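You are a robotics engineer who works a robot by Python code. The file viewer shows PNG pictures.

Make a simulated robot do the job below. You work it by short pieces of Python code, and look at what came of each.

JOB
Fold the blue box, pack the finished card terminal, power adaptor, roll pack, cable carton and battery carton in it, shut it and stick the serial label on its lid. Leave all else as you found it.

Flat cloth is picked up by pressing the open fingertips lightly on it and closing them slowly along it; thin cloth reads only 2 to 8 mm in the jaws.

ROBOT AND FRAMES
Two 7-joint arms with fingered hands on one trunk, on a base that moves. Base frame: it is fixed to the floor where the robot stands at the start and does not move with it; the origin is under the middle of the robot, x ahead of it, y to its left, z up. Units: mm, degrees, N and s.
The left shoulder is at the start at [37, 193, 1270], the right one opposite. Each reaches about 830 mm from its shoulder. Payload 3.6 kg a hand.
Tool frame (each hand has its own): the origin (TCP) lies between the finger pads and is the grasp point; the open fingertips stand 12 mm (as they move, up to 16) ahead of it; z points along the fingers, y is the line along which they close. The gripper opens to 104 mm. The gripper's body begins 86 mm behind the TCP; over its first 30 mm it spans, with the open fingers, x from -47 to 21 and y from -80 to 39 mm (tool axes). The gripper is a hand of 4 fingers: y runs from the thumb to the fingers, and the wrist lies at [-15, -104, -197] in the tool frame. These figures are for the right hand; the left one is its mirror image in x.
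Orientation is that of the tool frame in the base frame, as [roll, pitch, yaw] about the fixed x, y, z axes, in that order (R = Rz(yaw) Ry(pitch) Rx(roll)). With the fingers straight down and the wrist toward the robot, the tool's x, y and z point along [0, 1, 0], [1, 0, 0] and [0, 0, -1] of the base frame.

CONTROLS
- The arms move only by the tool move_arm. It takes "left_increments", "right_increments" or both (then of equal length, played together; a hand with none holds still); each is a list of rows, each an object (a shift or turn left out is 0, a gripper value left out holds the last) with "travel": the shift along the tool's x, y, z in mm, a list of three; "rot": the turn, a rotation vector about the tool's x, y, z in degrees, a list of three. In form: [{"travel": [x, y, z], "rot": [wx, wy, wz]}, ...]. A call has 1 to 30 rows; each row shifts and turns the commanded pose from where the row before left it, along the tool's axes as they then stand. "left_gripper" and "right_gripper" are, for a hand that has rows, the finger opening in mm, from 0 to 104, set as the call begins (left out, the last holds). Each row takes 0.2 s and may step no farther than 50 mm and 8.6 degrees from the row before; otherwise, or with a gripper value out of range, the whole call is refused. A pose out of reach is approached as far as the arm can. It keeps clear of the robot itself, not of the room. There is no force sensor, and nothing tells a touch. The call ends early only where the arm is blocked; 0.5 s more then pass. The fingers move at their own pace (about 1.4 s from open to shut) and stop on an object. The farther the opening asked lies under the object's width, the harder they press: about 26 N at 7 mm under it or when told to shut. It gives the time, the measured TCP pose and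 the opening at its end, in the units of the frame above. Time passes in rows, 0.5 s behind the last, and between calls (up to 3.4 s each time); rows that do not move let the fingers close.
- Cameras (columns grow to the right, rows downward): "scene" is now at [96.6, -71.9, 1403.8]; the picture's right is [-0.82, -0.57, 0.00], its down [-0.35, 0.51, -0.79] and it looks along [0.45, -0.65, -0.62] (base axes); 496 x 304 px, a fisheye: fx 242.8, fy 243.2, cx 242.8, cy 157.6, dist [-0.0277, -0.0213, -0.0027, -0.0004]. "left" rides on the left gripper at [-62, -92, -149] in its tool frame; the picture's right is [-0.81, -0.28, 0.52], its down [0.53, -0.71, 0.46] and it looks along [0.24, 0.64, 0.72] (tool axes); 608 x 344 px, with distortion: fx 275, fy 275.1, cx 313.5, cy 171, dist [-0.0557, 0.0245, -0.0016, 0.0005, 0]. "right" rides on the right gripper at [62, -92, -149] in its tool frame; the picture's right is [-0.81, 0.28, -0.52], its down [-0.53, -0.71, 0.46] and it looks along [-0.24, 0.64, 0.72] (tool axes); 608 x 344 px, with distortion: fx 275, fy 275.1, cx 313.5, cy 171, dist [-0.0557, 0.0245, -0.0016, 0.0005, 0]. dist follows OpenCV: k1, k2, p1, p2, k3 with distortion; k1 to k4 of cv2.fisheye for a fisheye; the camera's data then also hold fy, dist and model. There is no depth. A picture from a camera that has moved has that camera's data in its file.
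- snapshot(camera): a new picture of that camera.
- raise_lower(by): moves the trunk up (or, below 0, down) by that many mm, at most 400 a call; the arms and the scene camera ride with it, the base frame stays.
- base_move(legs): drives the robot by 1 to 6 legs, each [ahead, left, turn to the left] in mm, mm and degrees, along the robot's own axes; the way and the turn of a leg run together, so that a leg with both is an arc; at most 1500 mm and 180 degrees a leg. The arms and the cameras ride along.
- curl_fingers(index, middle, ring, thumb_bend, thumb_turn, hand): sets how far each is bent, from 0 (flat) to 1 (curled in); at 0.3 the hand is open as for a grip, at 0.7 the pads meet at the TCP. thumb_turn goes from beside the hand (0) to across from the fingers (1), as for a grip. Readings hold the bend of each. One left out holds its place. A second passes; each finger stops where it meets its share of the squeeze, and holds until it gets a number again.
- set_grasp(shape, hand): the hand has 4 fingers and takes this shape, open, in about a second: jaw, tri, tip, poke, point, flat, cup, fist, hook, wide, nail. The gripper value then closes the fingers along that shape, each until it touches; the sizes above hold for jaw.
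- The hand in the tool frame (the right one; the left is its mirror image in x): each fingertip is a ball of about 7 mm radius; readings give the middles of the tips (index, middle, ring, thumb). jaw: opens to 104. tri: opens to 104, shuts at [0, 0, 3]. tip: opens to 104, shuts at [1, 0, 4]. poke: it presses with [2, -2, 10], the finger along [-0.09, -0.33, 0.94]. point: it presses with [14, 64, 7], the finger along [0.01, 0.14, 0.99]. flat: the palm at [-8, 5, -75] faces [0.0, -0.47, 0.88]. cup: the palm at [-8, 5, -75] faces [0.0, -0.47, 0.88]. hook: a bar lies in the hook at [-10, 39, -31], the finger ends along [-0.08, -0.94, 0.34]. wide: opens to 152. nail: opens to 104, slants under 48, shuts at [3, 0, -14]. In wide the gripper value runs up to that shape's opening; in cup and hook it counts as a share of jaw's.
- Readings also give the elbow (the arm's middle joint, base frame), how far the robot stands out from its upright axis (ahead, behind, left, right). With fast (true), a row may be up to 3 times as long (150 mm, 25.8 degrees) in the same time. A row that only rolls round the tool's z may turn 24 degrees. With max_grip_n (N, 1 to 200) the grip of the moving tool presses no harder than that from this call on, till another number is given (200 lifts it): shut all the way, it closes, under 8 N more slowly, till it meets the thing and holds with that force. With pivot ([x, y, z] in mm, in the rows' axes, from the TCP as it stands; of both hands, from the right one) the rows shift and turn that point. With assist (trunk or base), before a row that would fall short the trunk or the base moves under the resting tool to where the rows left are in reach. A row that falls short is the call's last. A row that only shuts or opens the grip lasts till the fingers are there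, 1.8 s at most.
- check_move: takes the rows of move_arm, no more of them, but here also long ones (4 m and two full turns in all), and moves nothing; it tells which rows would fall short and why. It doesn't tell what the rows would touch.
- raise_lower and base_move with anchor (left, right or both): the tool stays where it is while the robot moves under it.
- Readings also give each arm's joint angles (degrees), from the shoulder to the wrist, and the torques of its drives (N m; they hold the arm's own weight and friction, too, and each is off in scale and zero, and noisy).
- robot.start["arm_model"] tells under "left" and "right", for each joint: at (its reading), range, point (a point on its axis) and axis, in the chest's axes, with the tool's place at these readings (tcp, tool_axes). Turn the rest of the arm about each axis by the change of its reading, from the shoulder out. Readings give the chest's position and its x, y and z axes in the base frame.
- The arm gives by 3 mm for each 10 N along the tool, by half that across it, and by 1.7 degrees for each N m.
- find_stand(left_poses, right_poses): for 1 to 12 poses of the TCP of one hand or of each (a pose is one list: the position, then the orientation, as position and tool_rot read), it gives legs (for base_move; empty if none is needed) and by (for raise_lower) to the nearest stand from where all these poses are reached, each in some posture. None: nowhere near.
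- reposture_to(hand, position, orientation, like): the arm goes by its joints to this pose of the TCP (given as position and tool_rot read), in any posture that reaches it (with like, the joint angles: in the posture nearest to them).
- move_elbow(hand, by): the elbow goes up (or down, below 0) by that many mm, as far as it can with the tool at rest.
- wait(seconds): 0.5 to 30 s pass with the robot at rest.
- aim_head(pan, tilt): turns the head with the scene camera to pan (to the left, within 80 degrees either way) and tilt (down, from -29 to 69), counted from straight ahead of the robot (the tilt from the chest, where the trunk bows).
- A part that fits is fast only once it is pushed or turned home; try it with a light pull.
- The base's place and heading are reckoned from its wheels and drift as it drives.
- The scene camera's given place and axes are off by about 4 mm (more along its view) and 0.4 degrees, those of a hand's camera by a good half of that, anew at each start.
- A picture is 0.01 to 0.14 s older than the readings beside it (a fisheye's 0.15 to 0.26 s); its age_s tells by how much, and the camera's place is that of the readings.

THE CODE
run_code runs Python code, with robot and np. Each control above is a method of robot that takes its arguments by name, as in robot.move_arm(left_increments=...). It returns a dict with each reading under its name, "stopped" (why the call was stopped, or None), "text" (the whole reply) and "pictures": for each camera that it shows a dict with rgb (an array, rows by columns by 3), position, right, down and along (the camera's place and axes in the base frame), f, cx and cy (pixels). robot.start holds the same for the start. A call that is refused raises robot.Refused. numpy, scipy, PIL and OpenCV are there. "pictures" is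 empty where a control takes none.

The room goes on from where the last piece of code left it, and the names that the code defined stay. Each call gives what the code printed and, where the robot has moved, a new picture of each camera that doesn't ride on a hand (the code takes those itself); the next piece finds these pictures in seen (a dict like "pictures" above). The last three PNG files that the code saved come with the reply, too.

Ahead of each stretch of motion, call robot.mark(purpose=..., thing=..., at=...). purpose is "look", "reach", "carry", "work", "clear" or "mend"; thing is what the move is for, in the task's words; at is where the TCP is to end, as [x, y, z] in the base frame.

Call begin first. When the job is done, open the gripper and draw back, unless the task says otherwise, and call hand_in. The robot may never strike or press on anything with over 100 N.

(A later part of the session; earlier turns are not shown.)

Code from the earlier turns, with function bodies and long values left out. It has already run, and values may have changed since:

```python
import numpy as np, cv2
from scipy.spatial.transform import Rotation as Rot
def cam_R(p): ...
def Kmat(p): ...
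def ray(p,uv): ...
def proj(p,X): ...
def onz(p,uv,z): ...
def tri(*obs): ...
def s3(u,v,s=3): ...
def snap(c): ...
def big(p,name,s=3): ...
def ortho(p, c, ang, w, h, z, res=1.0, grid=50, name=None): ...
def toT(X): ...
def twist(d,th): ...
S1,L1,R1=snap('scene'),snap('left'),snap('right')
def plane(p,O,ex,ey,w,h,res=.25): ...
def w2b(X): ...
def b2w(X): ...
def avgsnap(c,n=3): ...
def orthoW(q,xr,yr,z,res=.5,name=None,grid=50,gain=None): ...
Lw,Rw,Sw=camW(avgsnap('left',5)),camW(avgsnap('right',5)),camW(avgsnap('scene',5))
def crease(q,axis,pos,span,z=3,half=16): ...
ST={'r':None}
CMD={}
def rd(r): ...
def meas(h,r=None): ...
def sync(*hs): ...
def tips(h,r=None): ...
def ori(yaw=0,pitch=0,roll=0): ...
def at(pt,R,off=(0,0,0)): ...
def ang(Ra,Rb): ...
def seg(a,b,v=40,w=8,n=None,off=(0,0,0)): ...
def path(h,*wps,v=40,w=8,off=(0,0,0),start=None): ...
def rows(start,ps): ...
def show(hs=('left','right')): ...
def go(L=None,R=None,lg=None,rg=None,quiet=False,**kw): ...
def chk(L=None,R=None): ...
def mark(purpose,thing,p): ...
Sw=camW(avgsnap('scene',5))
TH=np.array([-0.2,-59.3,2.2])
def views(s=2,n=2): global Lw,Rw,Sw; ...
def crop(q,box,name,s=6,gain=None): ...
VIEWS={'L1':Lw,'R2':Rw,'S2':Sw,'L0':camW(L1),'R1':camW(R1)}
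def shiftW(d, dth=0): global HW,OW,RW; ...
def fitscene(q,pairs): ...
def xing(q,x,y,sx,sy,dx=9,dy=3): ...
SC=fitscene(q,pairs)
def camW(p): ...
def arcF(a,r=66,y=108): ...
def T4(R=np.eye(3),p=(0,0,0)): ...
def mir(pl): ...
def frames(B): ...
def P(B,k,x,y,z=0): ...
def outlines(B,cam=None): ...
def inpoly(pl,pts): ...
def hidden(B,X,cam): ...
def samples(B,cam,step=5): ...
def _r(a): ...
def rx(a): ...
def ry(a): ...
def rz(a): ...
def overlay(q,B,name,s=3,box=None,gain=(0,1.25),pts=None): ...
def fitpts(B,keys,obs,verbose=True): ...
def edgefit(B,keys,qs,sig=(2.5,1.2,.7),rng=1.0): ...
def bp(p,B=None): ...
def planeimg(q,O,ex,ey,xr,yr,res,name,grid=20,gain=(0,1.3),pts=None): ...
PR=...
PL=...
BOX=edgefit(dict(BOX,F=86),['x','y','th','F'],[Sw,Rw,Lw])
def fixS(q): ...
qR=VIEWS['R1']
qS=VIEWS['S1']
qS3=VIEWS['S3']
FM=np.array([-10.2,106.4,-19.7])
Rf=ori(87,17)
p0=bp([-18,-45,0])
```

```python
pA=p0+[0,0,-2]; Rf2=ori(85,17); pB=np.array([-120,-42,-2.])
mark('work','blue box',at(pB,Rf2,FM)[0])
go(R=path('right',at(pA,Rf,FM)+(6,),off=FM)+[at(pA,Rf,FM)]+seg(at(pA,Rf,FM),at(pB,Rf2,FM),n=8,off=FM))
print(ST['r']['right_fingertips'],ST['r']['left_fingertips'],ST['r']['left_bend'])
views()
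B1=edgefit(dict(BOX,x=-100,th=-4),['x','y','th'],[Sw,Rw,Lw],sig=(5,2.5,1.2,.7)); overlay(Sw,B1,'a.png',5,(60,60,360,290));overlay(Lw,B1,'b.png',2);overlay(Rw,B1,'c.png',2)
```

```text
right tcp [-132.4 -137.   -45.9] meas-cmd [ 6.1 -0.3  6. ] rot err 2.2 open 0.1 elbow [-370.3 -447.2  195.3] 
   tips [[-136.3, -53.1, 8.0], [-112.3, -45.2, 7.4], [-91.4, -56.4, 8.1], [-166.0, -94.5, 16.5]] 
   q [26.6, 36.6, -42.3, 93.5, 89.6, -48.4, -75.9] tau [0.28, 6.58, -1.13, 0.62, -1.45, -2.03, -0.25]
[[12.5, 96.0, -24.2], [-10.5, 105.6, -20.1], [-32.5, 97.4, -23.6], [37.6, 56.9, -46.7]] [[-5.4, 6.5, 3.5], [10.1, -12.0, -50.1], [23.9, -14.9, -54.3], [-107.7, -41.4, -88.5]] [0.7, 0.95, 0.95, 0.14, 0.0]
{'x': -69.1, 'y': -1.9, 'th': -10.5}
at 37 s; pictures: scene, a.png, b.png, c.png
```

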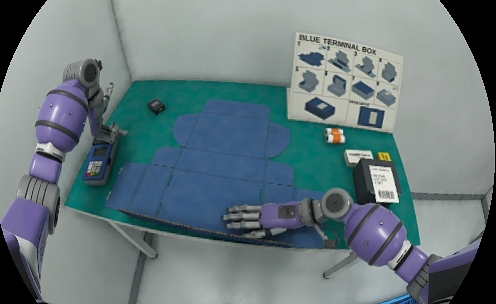

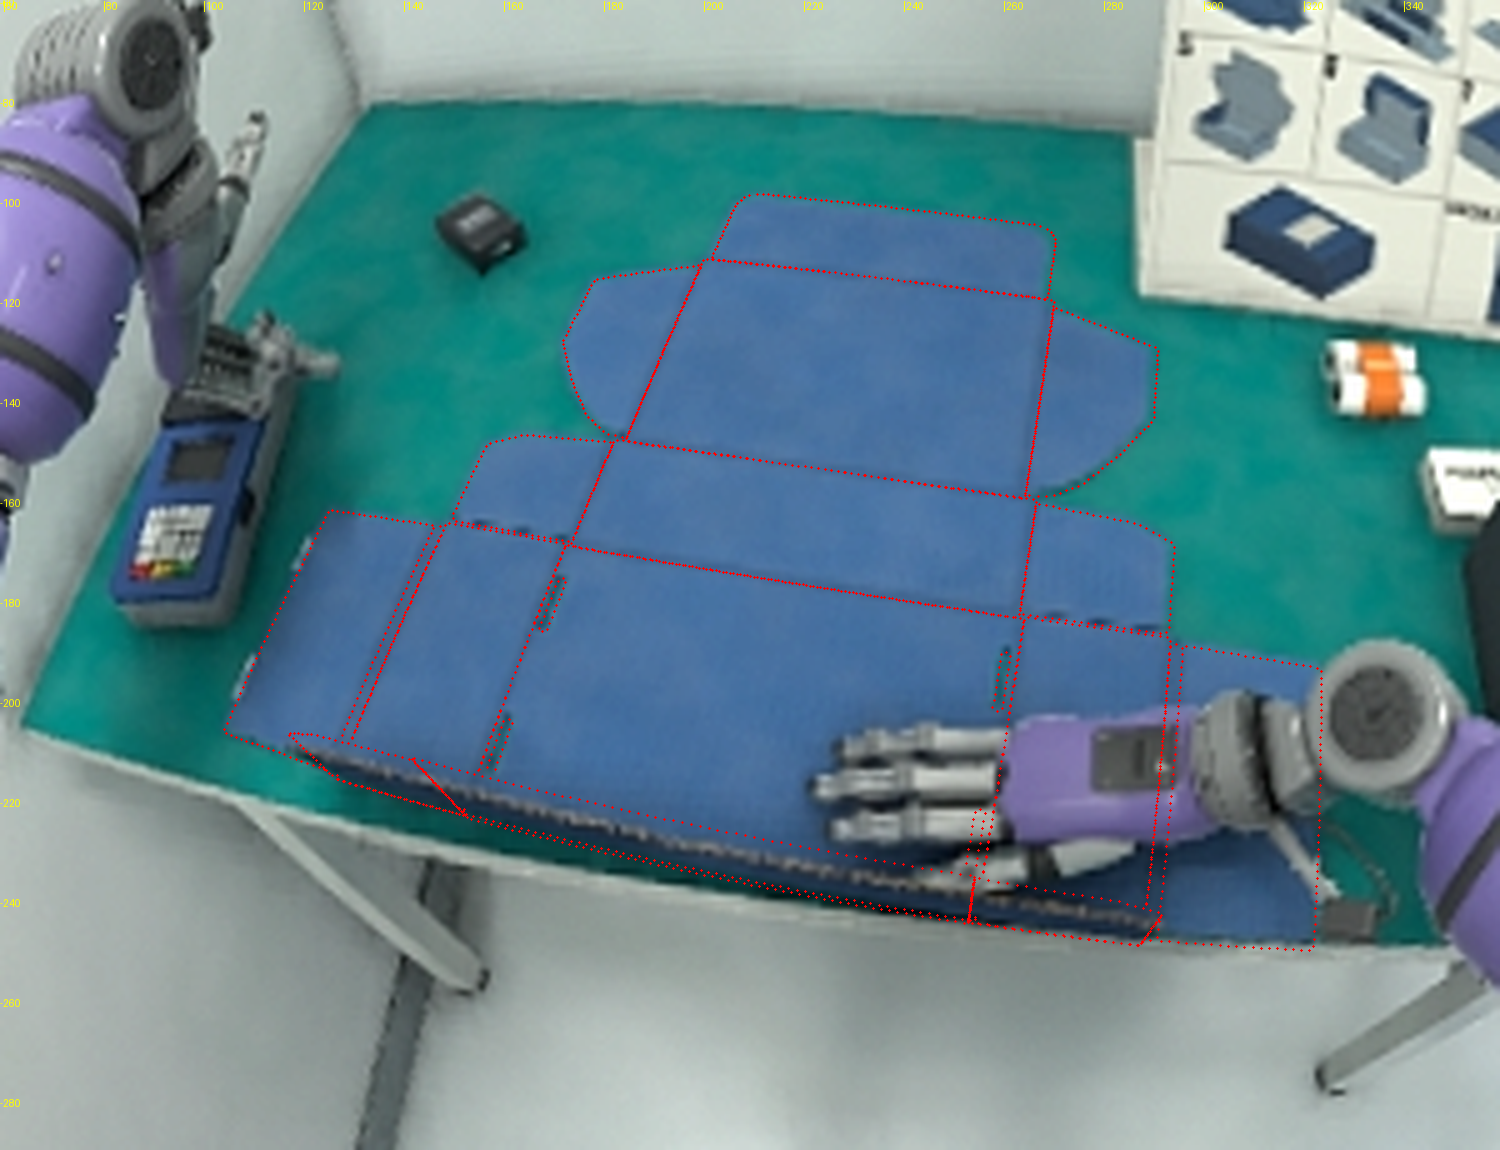

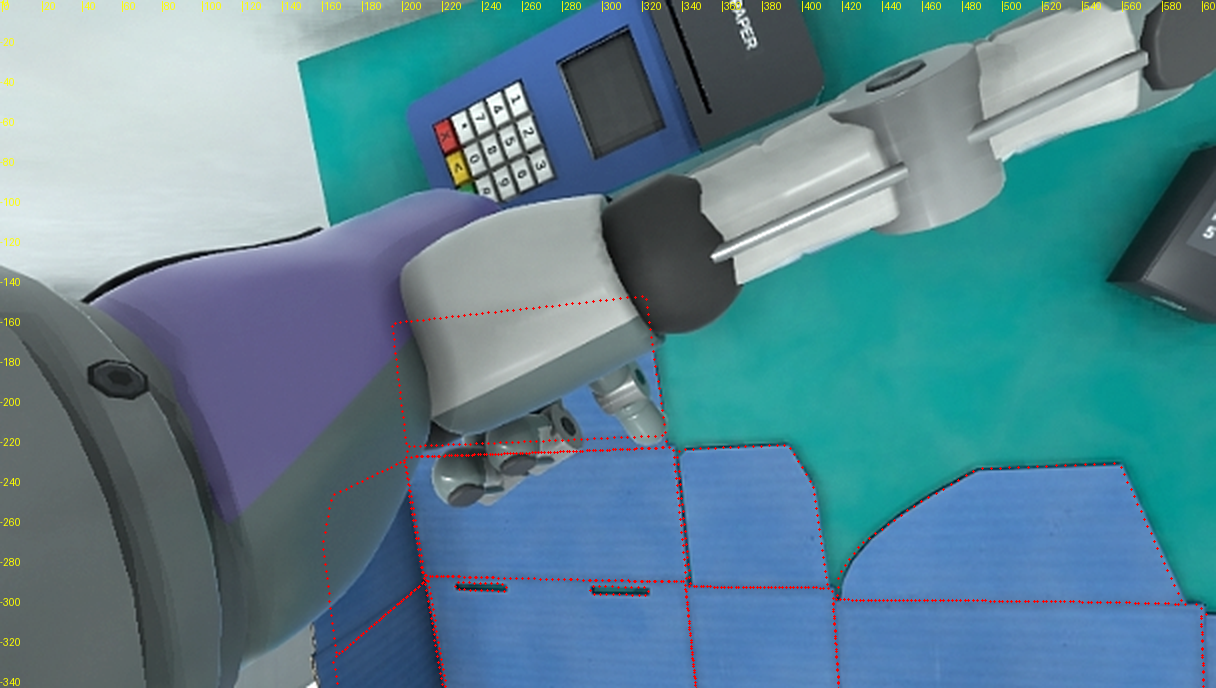

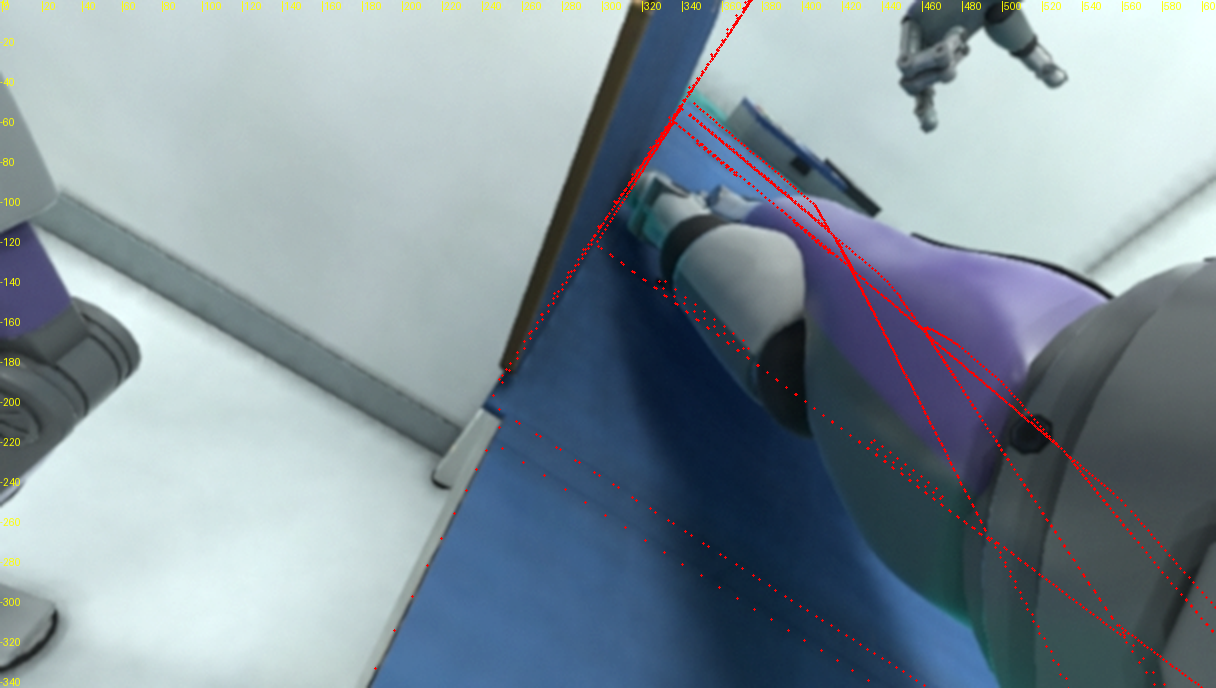

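```python
BOX=edgefit(dict(B1,F=82),['x','y','th','F'],[Sw,Lw],sig=(2,1,.7))
print(tri((VIEWS['L4'],(188,317)),(Rw,(28,97))))
print(tri((VIEWS['L4'],(182,293)),(Rw,(28,97))))
for uv in [(28,97),(10,60),(0,30),(68,175),(35,148)]:
    d=ray(Rw,uv)[0]; print(uv,[Rw['position']+d*(y-Rw['position'][1])/d[1] for y in (-170,-76,20)])
for uv in [(188,317),(182,293),(150,330),(200,290)]:
    q=VIEWS['L4'];d=ray(q,uv)[0]; print(uv,[q['position']+d*(y-q['position'][1])/d[1] for y in (-170,-76,20)])
IX=np.array([-5.4,6.5,3.5])
for lean in (0,15,25):
    R_=rz(BOX['th'])@ry(-lean)@ori(100,-46); print(lean,(at(bp([228,186,9]),R_,IX)[0]+R_@[15,-104,-197])); chk([at(bp([228,186,9]),R_,IX)])
crop(Rw,(0,0,200,344),'a.png',3); crop(VIEWS['L4'],(100,220,260,344),'b.png',5)
```

```text
{'x': -67.6, 'y': -3.1, 'th': -10.2, 'F': 73.9}
(array([-392. ,    1.9, -191.9]), array([6., 6.]))
(array([-423. ,   44.5, -231.1]), array([4.1, 4.1]))
(28, 97) [array([-275.5, -170. ,  -23.5]), array([-341.3,  -76. , -113. ]), array([-408.5,   20. , -204.4])]
(10, 60) [array([-281.2, -170. ,  -12. ]), array([-352.6,  -76. ,  -89.9]), array([-425.6,   20. , -169.5])]
(0, 30) [array([-283.8, -170. ,   -3. ]), array([-357.9,  -76. ,  -71.9]), array([-433.5,   20. , -142.3])]
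(68, 175) [array([-258.5, -170. ,  -54.6]), array([-307.1,  -76. , -175.4]), array([-356.7,   20. , -298.8])]
(35, 148) [array([-271.7, -170. ,  -47.3]), array([-333.7,  -76. , -160.6]), array([-397. ,   20. , -276.4])]
(188, 317) [array([-711.8, -170. , -511.4]), array([-533.7,  -76. , -338.1]), array([-351.9,   20. , -161.1])]
(182, 293) [array([-932.4, -170. , -738.8]), array([-707.3,  -76. , -516.9]), array([-477.4,   20. , -290.4])]
(150, 330) [array([-843.2, -170. , -457.3]), array([-637.1,  -76. , -295.5]), array([-426.6,   20. , -130.3])]
(200, 290) [array([-826.1, -170. , -737.8]), array([-623.7,  -76. , -516.2]), array([-416.9,   20. , -289.8])]
0 [169.7 207.  227.8]
left hand would fall short: row 1 (row 1: the arm is stretched; short by 57.0 mm and 6.0 degrees; the last pose is in reach with the trunk moved by -100.0 mm; with assist the robot looks for a place from which the rows are in reach)
left fingertips at the last pose, as now bent (base frame): [[798.0, -659.0, 828.0], [801.0, -629.0, 879.0], [791.0, -619.0, 884.0], [898.0, -697.0, 927.0]]
15 [115.  216.9 212.1]
left hand would fall short: row 1 (row 1: the arm is stretched; short by 6.0 mm and 1.0 degrees; the last pose is in reach with the trunk moved by -100.0 mm; with assist the robot looks for a place from which the rows are in reach)
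left fingertips at the last pose, as now bent (base frame): [[798.0, -659.0, 828.0], [793.0, -619.0, 872.0], [782.0, -609.0, 874.0], [879.0, -675.0, 948.0]]
25 [ 81.6 222.9 193.8]
every row is in reach
left fingertips at the last pose, as now bent (base frame): [[798.0, -659.0, 828.0], [788.0, -614.0, 866.0], [777.0, -604.0, 865.0], [865.0, -659.0, 958.0]]
at 37 s; pictures: scene, a.png, b.png
```

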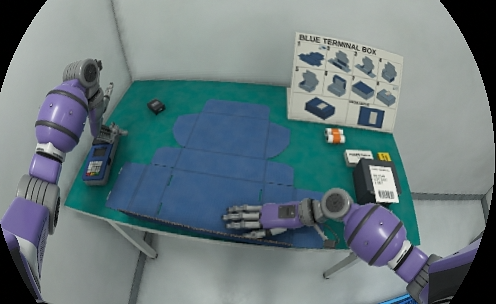

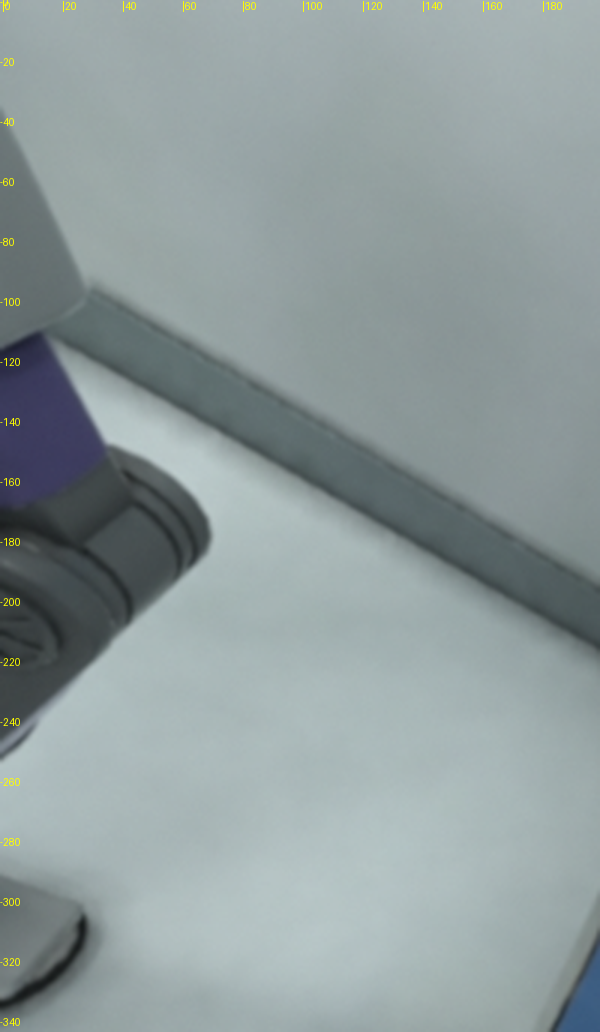

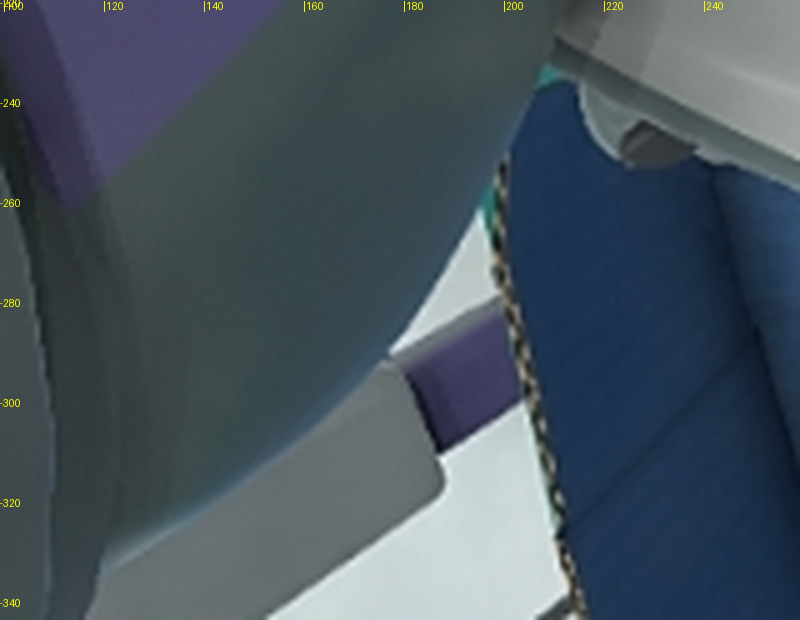

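```python
Rf=ori(90+BOX['th'],17); p0=bp([-14,-45,0])
cur=CMD['right'][0]+CMD['right'][1]@FM
mark('reach','blue box',at(p0+[0,0,16],Rf,FM)[0])
go(R=path('right',at(cur+[6,0,14],CMD['right'][1],FM),at(p0+[0,0,16],Rf,FM),v=15,off=FM))
r=rd(robot.base_move(legs=[twist([80,0],-7)],anchor='both')); print(r['stopped'],r['stands out'],b2w([*r['robot x, y, heading'][:2],0]),r['robot x, y, heading']); show(); sync()
views()
BOX=edgefit(dict(BOX,F=84),['x','y','th','F'],[Sw,Lw]); overlay(Sw,BOX,'a.png',4,(40,50,400,304));overlay(Lw,BOX,'b.png',2);overlay(Rw,BOX,'c.png',2)
```

```text
right tcp [-118.  -140.4  -33.4] meas-cmd [-1.6 -2.8  0.5] rot err 0.3 open 0.1 elbow [-364.3 -448.1  197.5] 
   tips [[-115.3, -54.9, 18.0], [-90.9, -51.5, 10.0], [-71.8, -60.8, 18.5], [-152.0, -93.7, 28.0]] 
   q [27.9, 37.3, -42.0, 95.8, 85.1, -47.1, -67.5] tau [7.19, 4.76, 4.04, 4.57, 0.39, 0.39, 0.17]
None [517.0, 260.0, 502.0, 448.0] [-387.6  -84.7 -820.4] [204.9, -475.9, -45.5]
left tcp [ 71.5 228.7 128.9] meas-cmd [ 1.5 -1.3 -1.1] rot err 0.3 open 130.0 elbow [-222.7  327.4  258.8] 
   tips [[75.9, 232.9, 122.1], [55.2, 247.6, 175.1], [41.8, 244.1, 180.1], [168.5, 283.1, 221.4]] 
   q [29.6, 49.9, 0.7, 102.8, 55.3, -109.8, 125.0] tau [12.49, 7.4, 6.68, 2.36, 0.18, -0.1, 0.21]
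right tcp [-116.6 -142.2  -33.6] meas-cmd [-0.1 -4.6  0.3] rot err 0.4 open 0.1 elbow [-353.3 -463.   189.7] 
   tips [[-113.3, -56.4, 17.3], [-88.5, -49.8, 15.8], [-69.9, -62.7, 18.0], [-150.0, -94.6, 27.3]] 
   q [22.2, 38.6, -46.5, 106.0, 77.3, -45.5, -63.8] tau [4.94, 3.58, 3.76, 4.76, 0.51, 0.3, 0.11]
{'x': -68.3, 'y': -2.6, 'th': -10.5, 'F': 73.3}
at 40 s; pictures: scene, a.png, b.png, c.png
```

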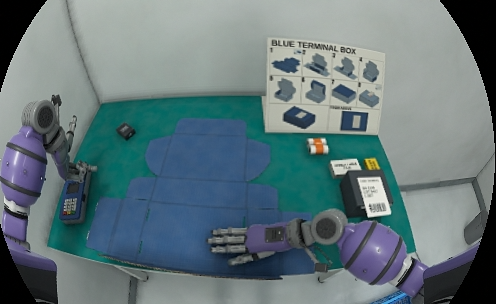

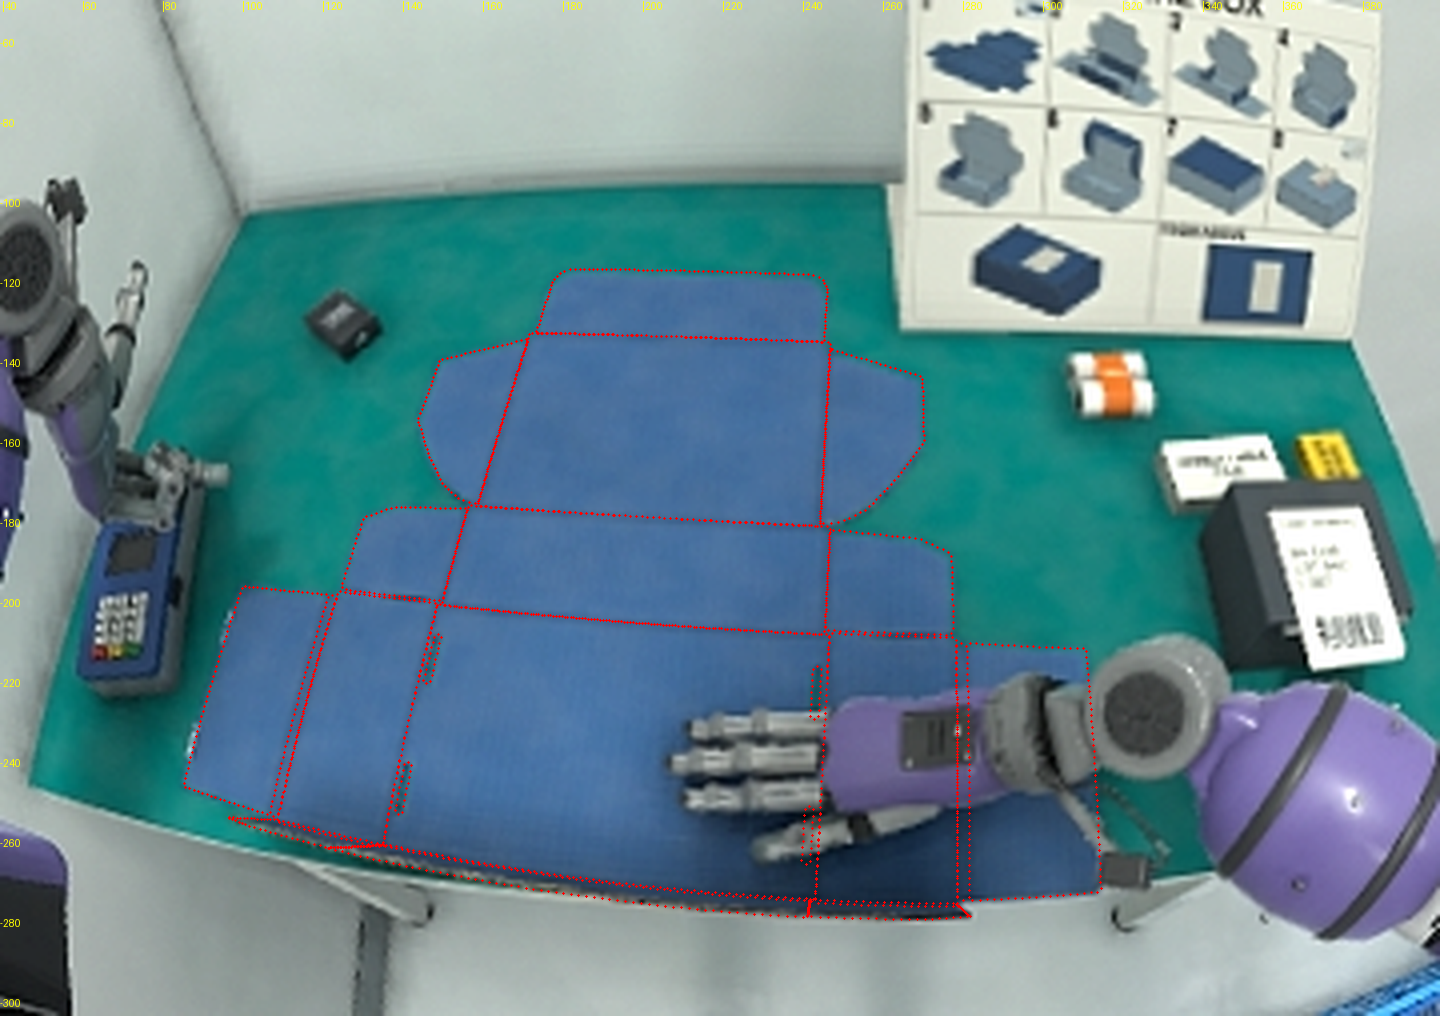

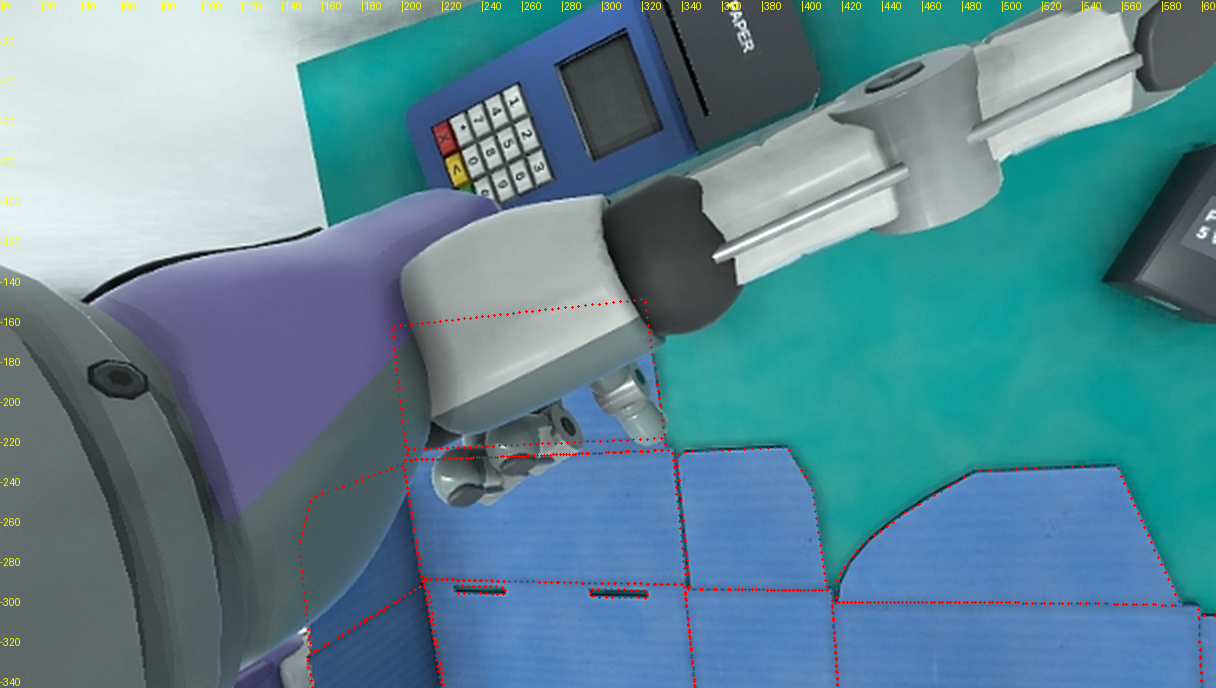

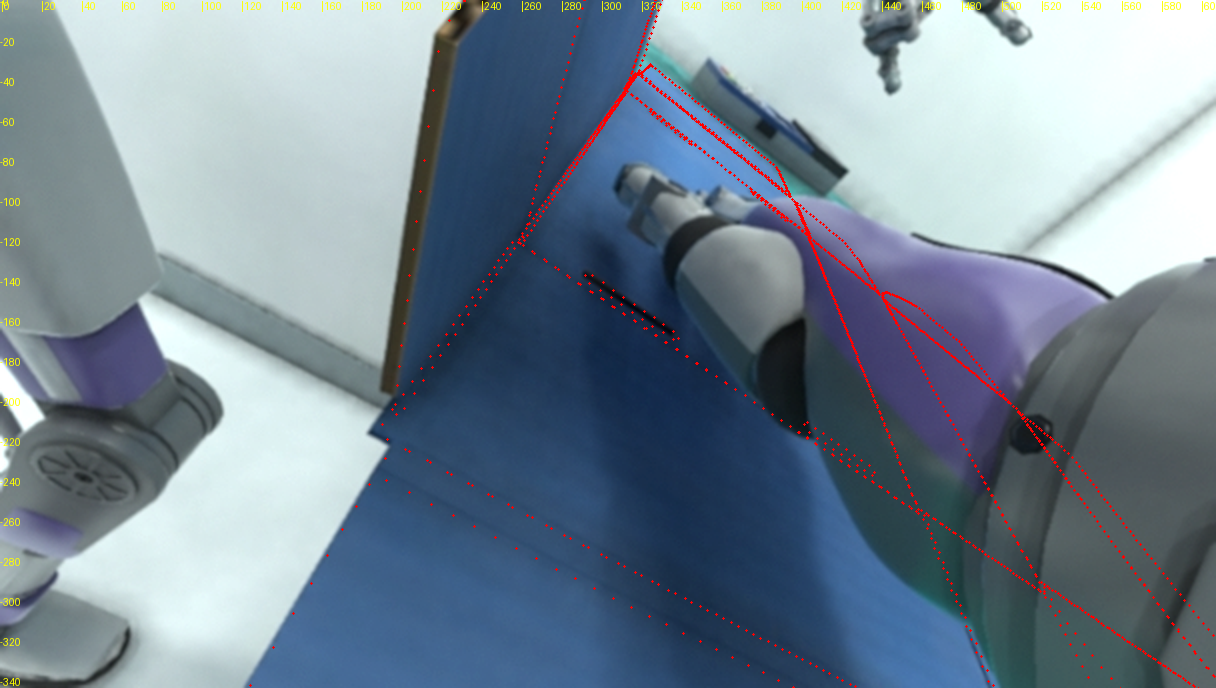

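```python
q=camW(avgsnap('left',6))
crop(q,(205,170,345,262),'a.png',11,gain=(20,1.5))
crop(VIEWS['L0'],(300,280,380,344),'b.png',14,gain=(0,1.3))
q=camW(avgsnap('right',6)); crop(q,(290,65,390,135),'c.png',14,gain=(0,1.4))
```

```text
at 40 s; pictures: a.png, b.png, c.png
```

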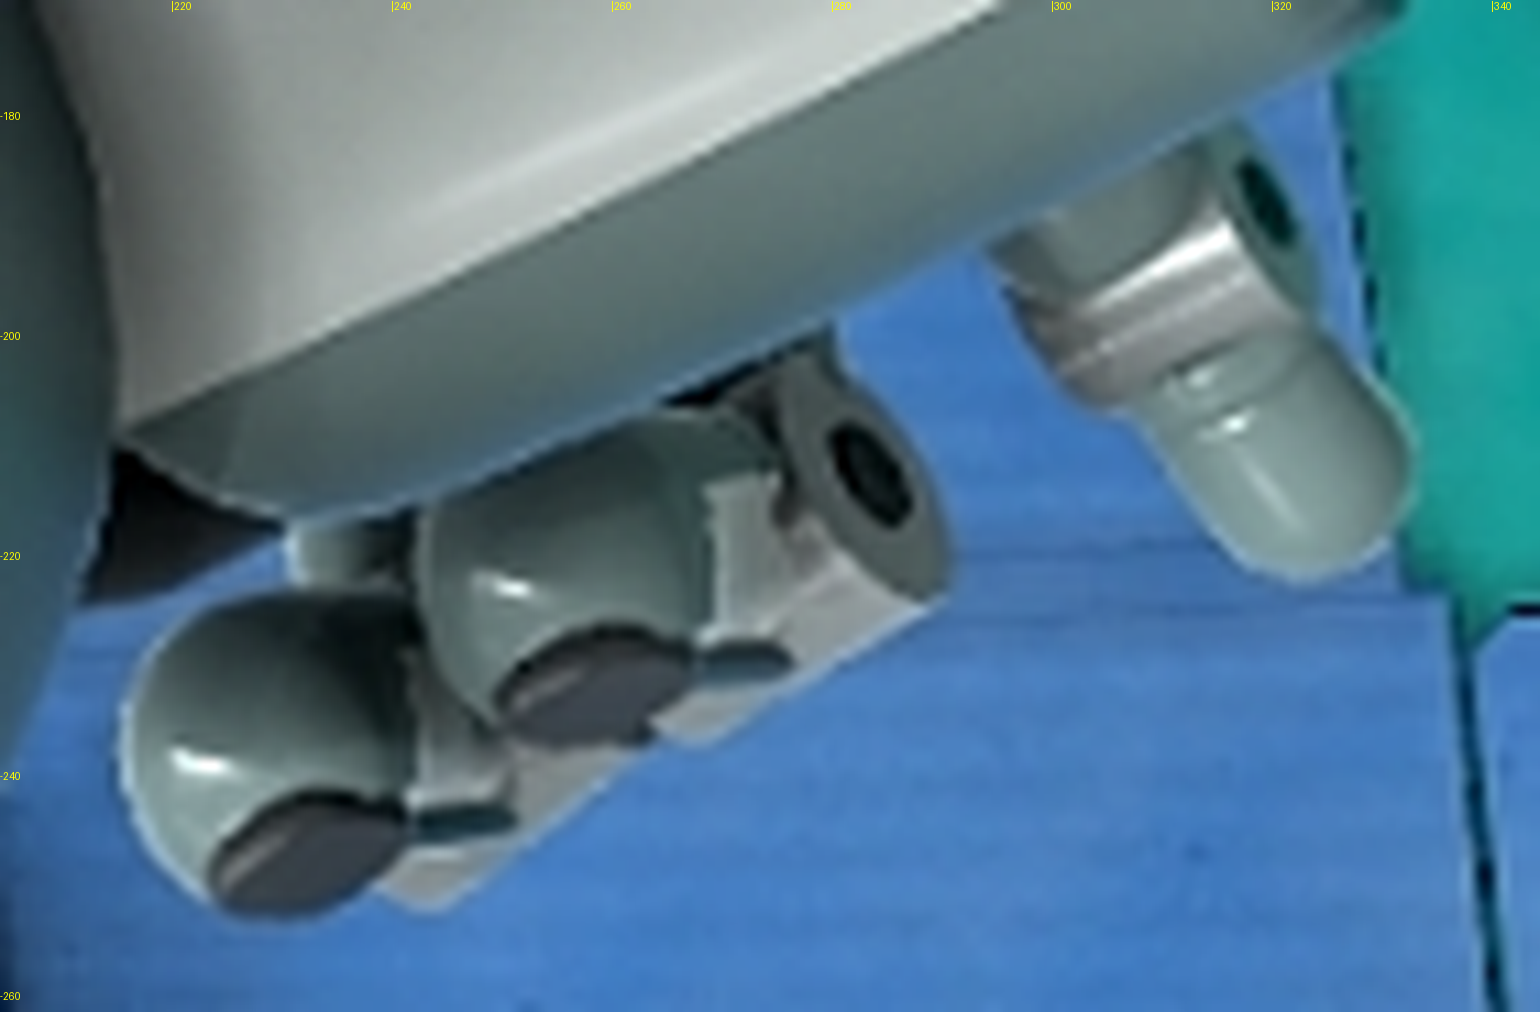

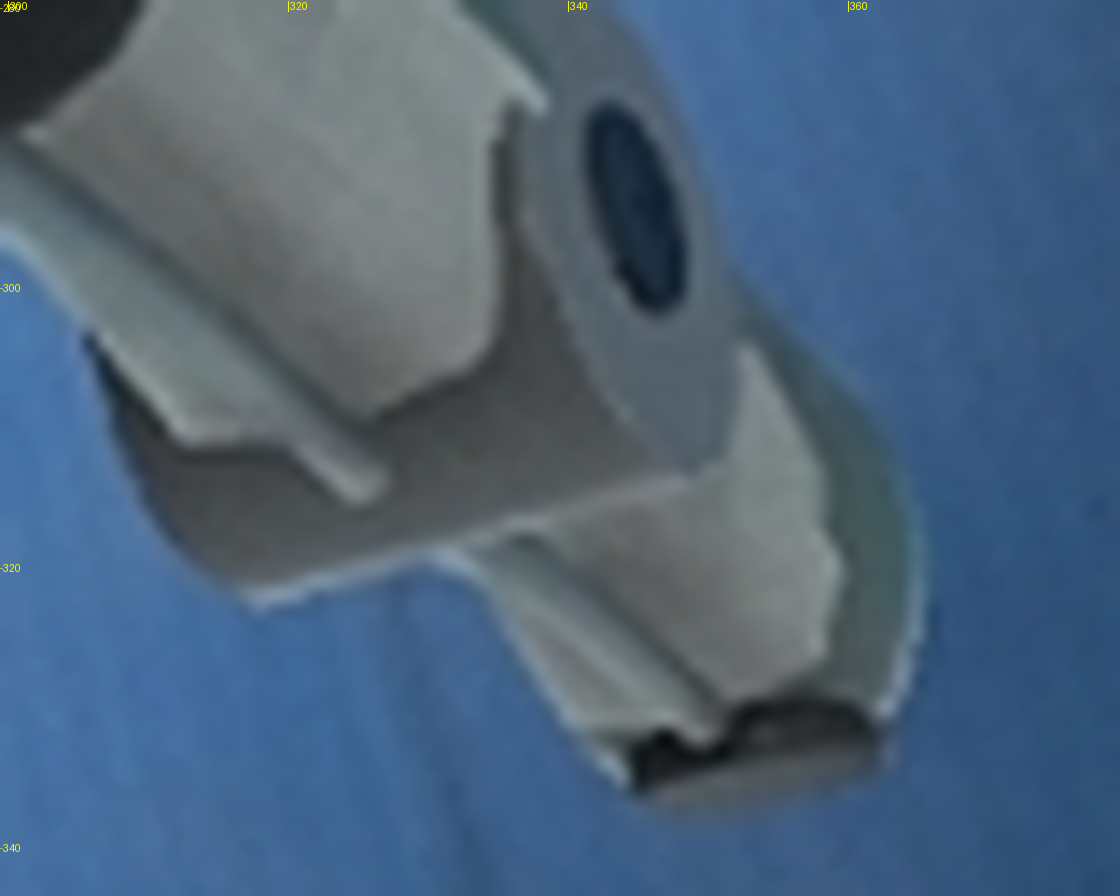

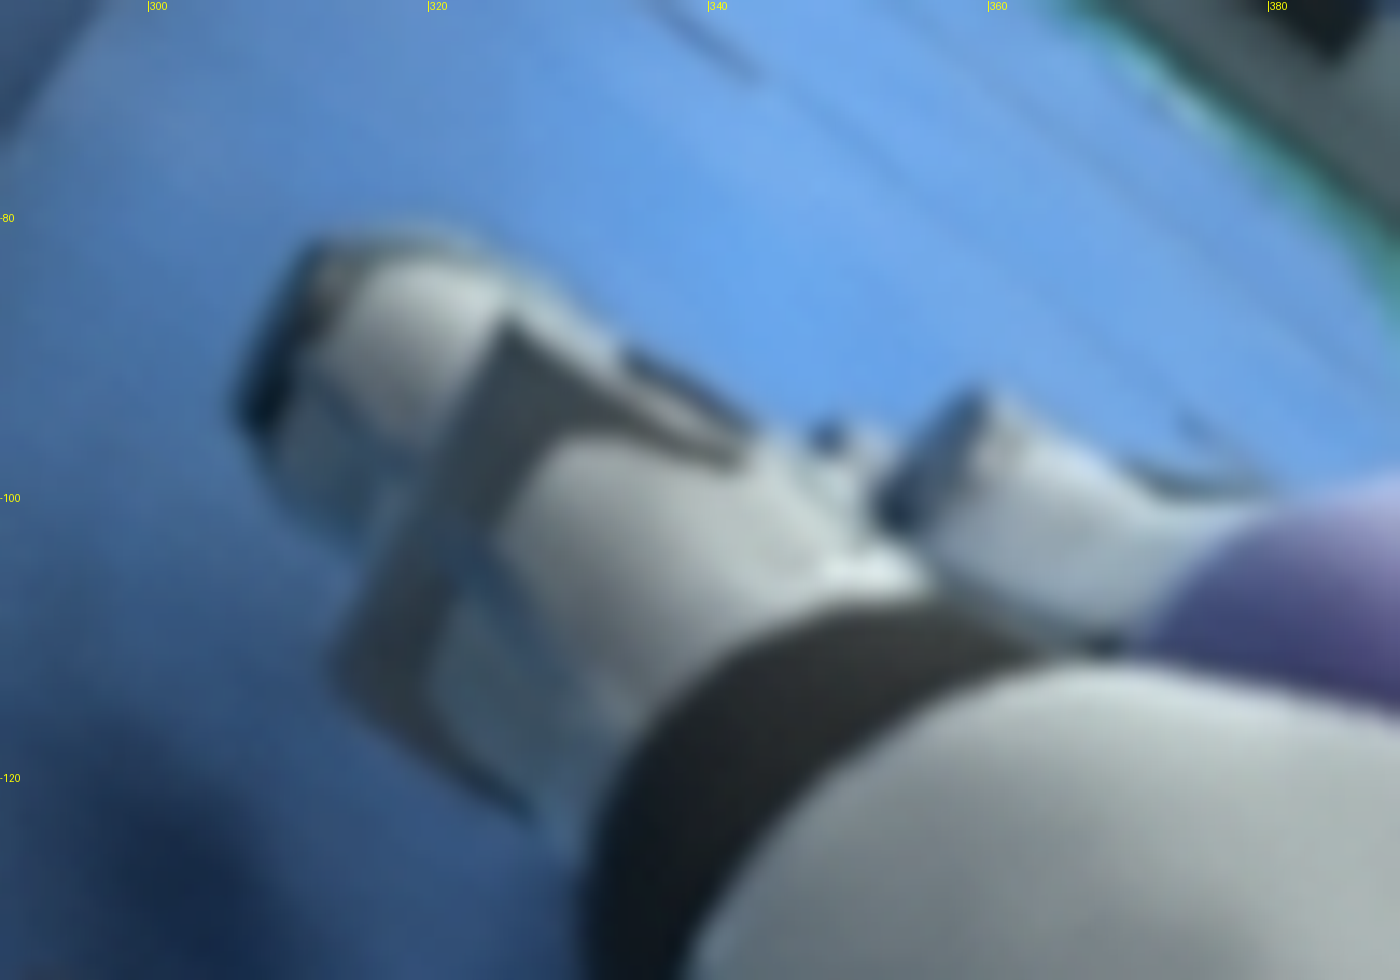

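```python
def bo(yaw,pitch,lean=0,B=None): return rz((B or BOX)['th'])@ry(-lean)@ori(yaw,pitch)
Rp=bo(92,-57,4)
pA=bp([254,212,0])
PL=path('left',at(pA+[0,5,30],Rp,IX),at(pA+[0,0,11],Rp,IX)+(10,),at(pA+[0,0,5],Rp,IX)+(4,),v=35,off=IX)
Rf=ori(90+BOX['th'],17); p0=bp([-14,-45,0])
PR=path('right',at(p0+[0,0,0],Rf,FM),v=5,off=FM)
chk(PL,PR)
mark('reach','blue box',PL[-1][0])
go(PL,PR); print(ST['r']['left_fingertips'])
views(); overlay(Sw,BOX,'a.png',4,(40,50,400,304));overlay(Lw,BOX,'b.png',5,(230,120,450,300))
```

```text
left hand would fall short: row 8 (row 8: the arm is stretched; short by 9.0 mm and 0.0 degrees; the last pose is in reach with the trunk moved by -100.0 mm; with assist the robot looks for a place from which the rows are in reach)
left fingertips at the last pose, as now bent (base frame): [[834.0, -662.0, 826.0], [846.0, -624.0, 870.0], [838.0, -612.0, 874.0], [936.0, -697.0, 922.0]]
right fingertips at the last pose, as now bent (base frame): [[441.0, -618.0, 821.0], [464.0, -628.0, 819.0], [471.0, -649.0, 821.0], [389.0, -625.0, 831.0]]
left tcp [212.  158.6  20. ] meas-cmd [-2.2 -1.1  8. ] rot err 0.1 open 130.4 elbow [-56.6 191.6 321.4] 
   tips [[217.9, 158.3, 13.0], [204.7, 195.7, 56.4], [191.0, 199.7, 60.2], [320.3, 193.5, 109.0]] 
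   q [75.3, 25.7, -22.4, 13.0, 54.7, -77.7, 61.7] tau [22.27, 3.3, 3.82, 3.32, 0.6, -0.21, 0.21]
right tcp [-116.3 -133.4  -46.1] meas-cmd [1.6 3.4 3.8] rot err 1.8 open 96.0 elbow [-359.2 -457.4  188.4] 
   tips [[-113.3, -49.3, 7.5], [-88.1, -43.4, 6.7], [-68.4, -56.5, 7.8], [-150.2, -87.7, 15.9]] 
   q [21.3, 36.9, -46.7, 102.9, 79.9, -43.7, -68.3] tau [1.84, 5.86, 1.22, 1.51, -0.98, -0.78, 0.03]
[[-5.4, 6.5, 3.5], [10.1, -12.0, -50.1], [23.9, -14.9, -54.3], [-108.0, -41.4, -86.6]]
at 43 s; pictures: scene, c.png, a.png, b.png
```

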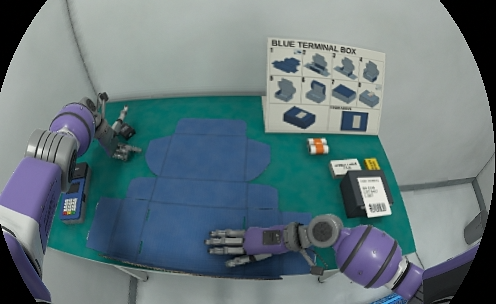

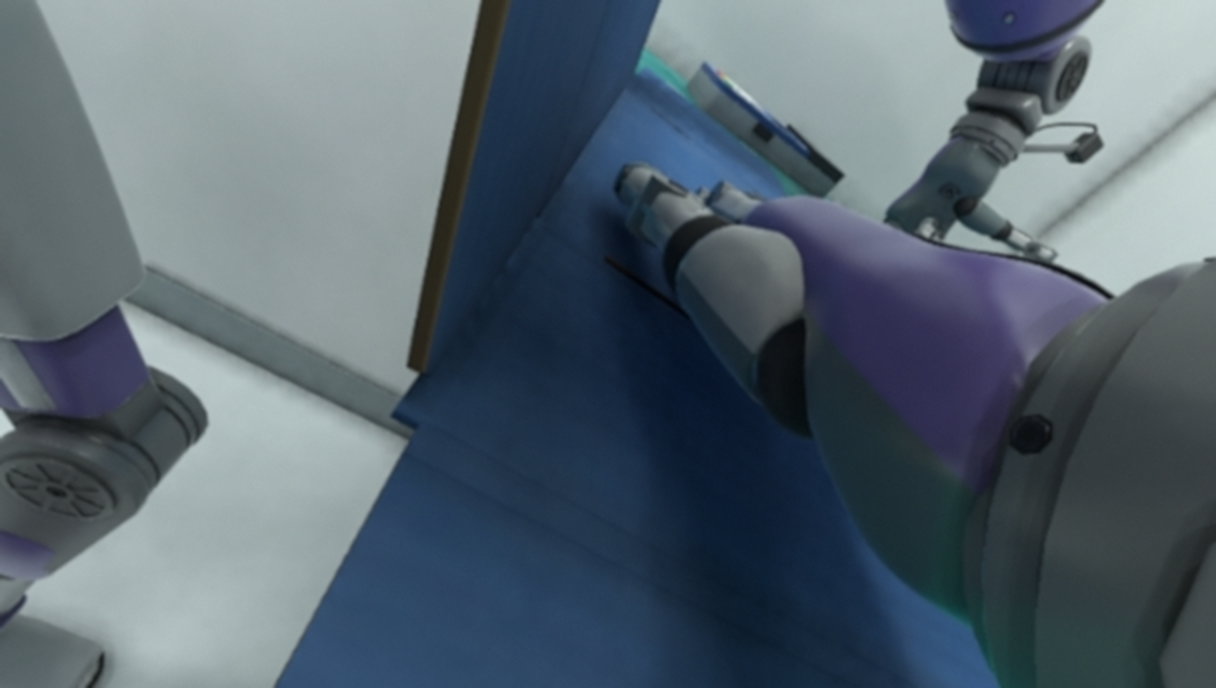

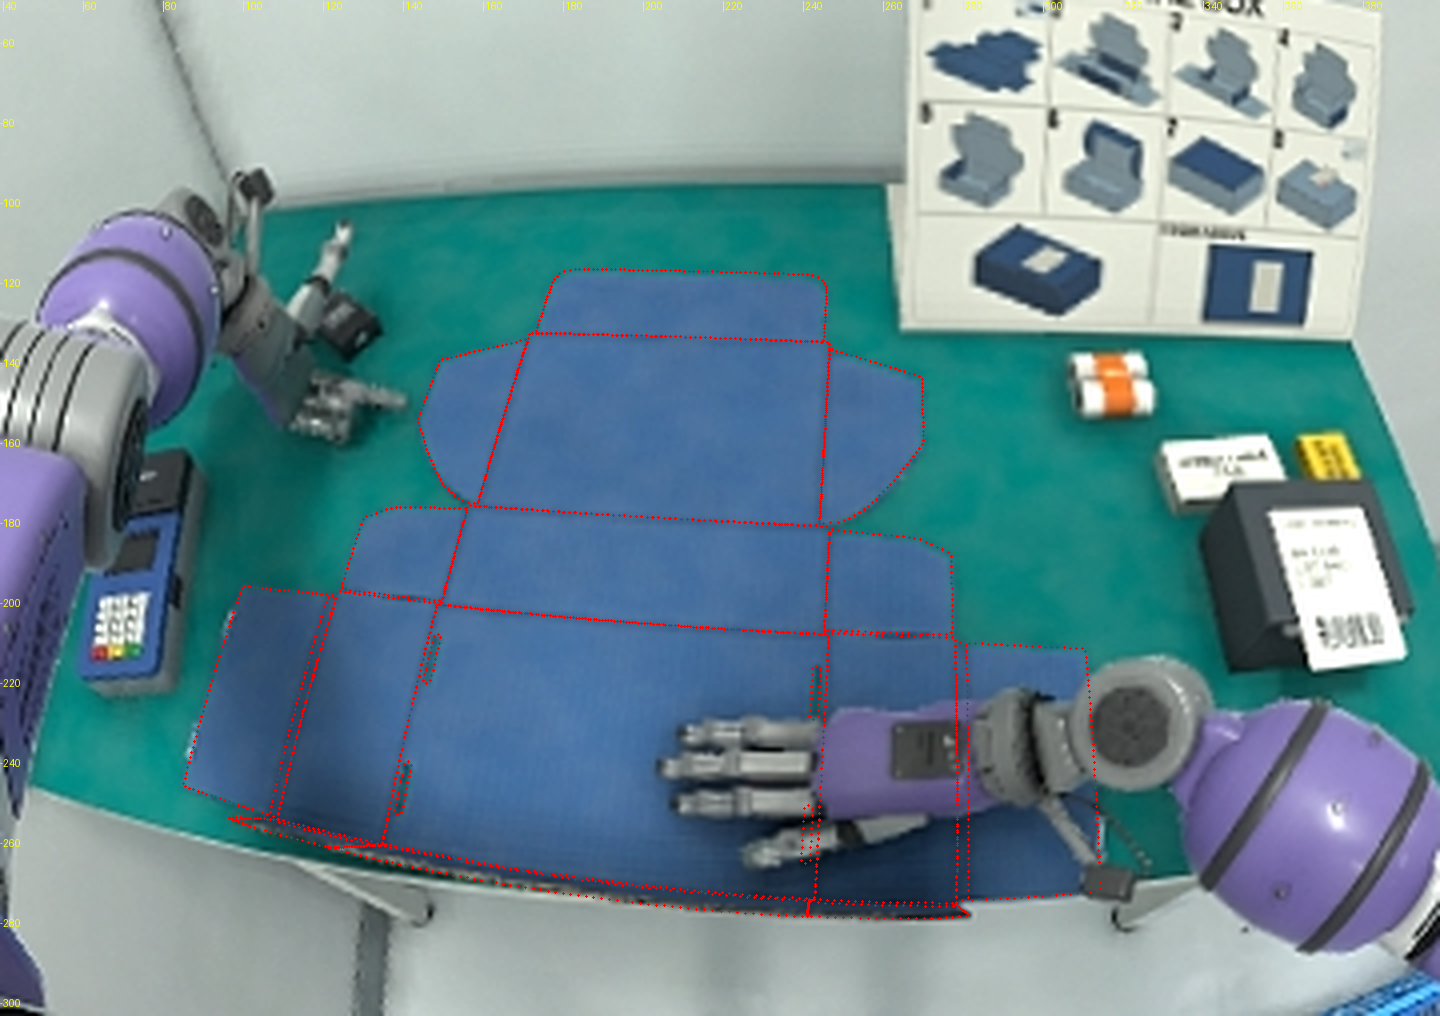

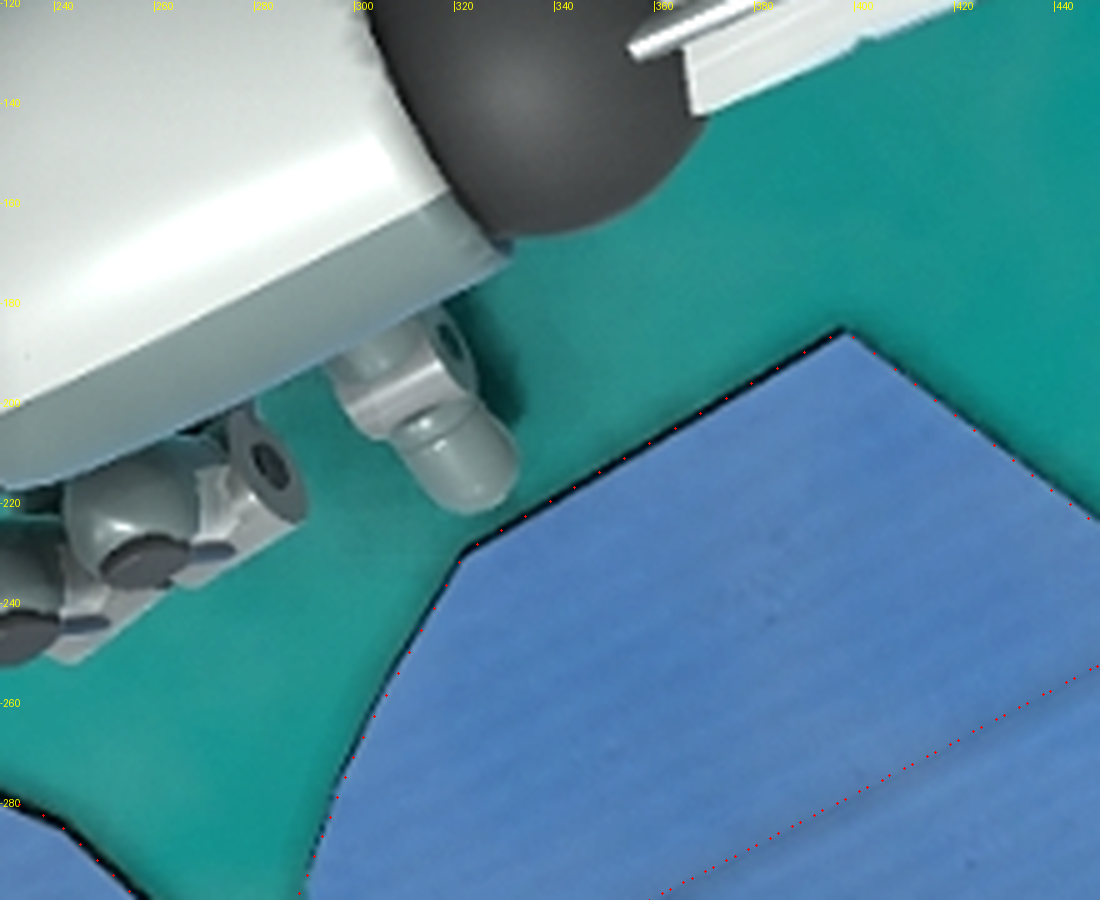

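```python
def ok(L=None,R=None):
    # check a long path in pieces; True if all is in reach
    n=max(len(L or []),len(R or [])); f=lambda X:[x[:2] for x in (X+[X[-1]]*(n-len(X)))]
    idx=sorted(set(np.linspace(0,n-1,min(n,30)).round().astype(int))); a={}
    if L: a['left_increments']=rows(CMD['left'],[f(L)[i] for i in idx])
    if R: a['right_increments']=rows(CMD['right'],[f(R)[i] for i in idx])
    t=robot.check_move(**a)['text']
    if not t.startswith('every row'): print('\n'.join(l for l in t.split('\n') if 'fingertips' not in l),'rows',idx); return False
    return True
def run(L=None,R=None,**kw):
    if not ok(L,R): raise RuntimeError('out of reach; nothing moved')
    return go(L,R,**kw)
sync('left')
Rp=bo(92,-57,14)
pA=bp([252,210,0])
mark('work','blue box',at(pA+[0,0,4],Rp,IX)[0])
run(path('left',at(pA+[0,0,10],Rp,IX),at(pA+[0,0,4],Rp,IX)+(4,),w=6,off=IX)); print(ST['r']['left_fingertips'][0])
```

```text
left tcp [211.4 159.2  13.3] meas-cmd [0.7 0.8 3.5] rot err 0.7 open 130.4 elbow [-109.4  228.7  264.1] 
   tips [[218.9, 158.2, 7.7], [199.9, 196.2, 47.3], [184.5, 201.5, 48.3], [302.7, 195.9, 120.6]] 
   q [58.3, 31.4, -17.0, 40.5, 58.7, -74.9, 67.3] tau [15.15, 3.87, 3.83, 2.38, 0.03, -0.25, 0.26]
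[-6.0, 6.2, 3.7]
at 44 s; pictures: scene
```

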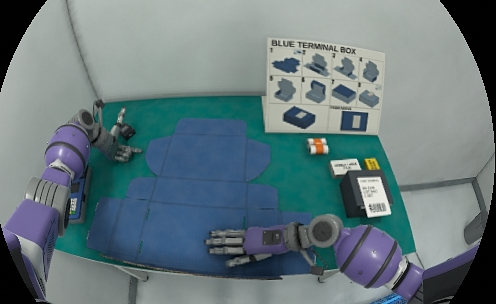

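```python
print(ST['r']['left_fingertips'],ST['r']['left_bend'])
views(n=4); overlay(Lw,BOX,'b.png',7,(210,150,400,290)); overlay(Sw,None,'a.png',14,(90,120,170,180))
```

```text
[[-6.0, 6.2, 3.7], [8.6, -12.3, -49.3], [23.9, -14.9, -54.3], [-107.6, -42.9, -88.1]] [0.7, 0.96, 0.95, 0.12, 0.0]
at 44 s; pictures: c.png, b.png, a.png
```

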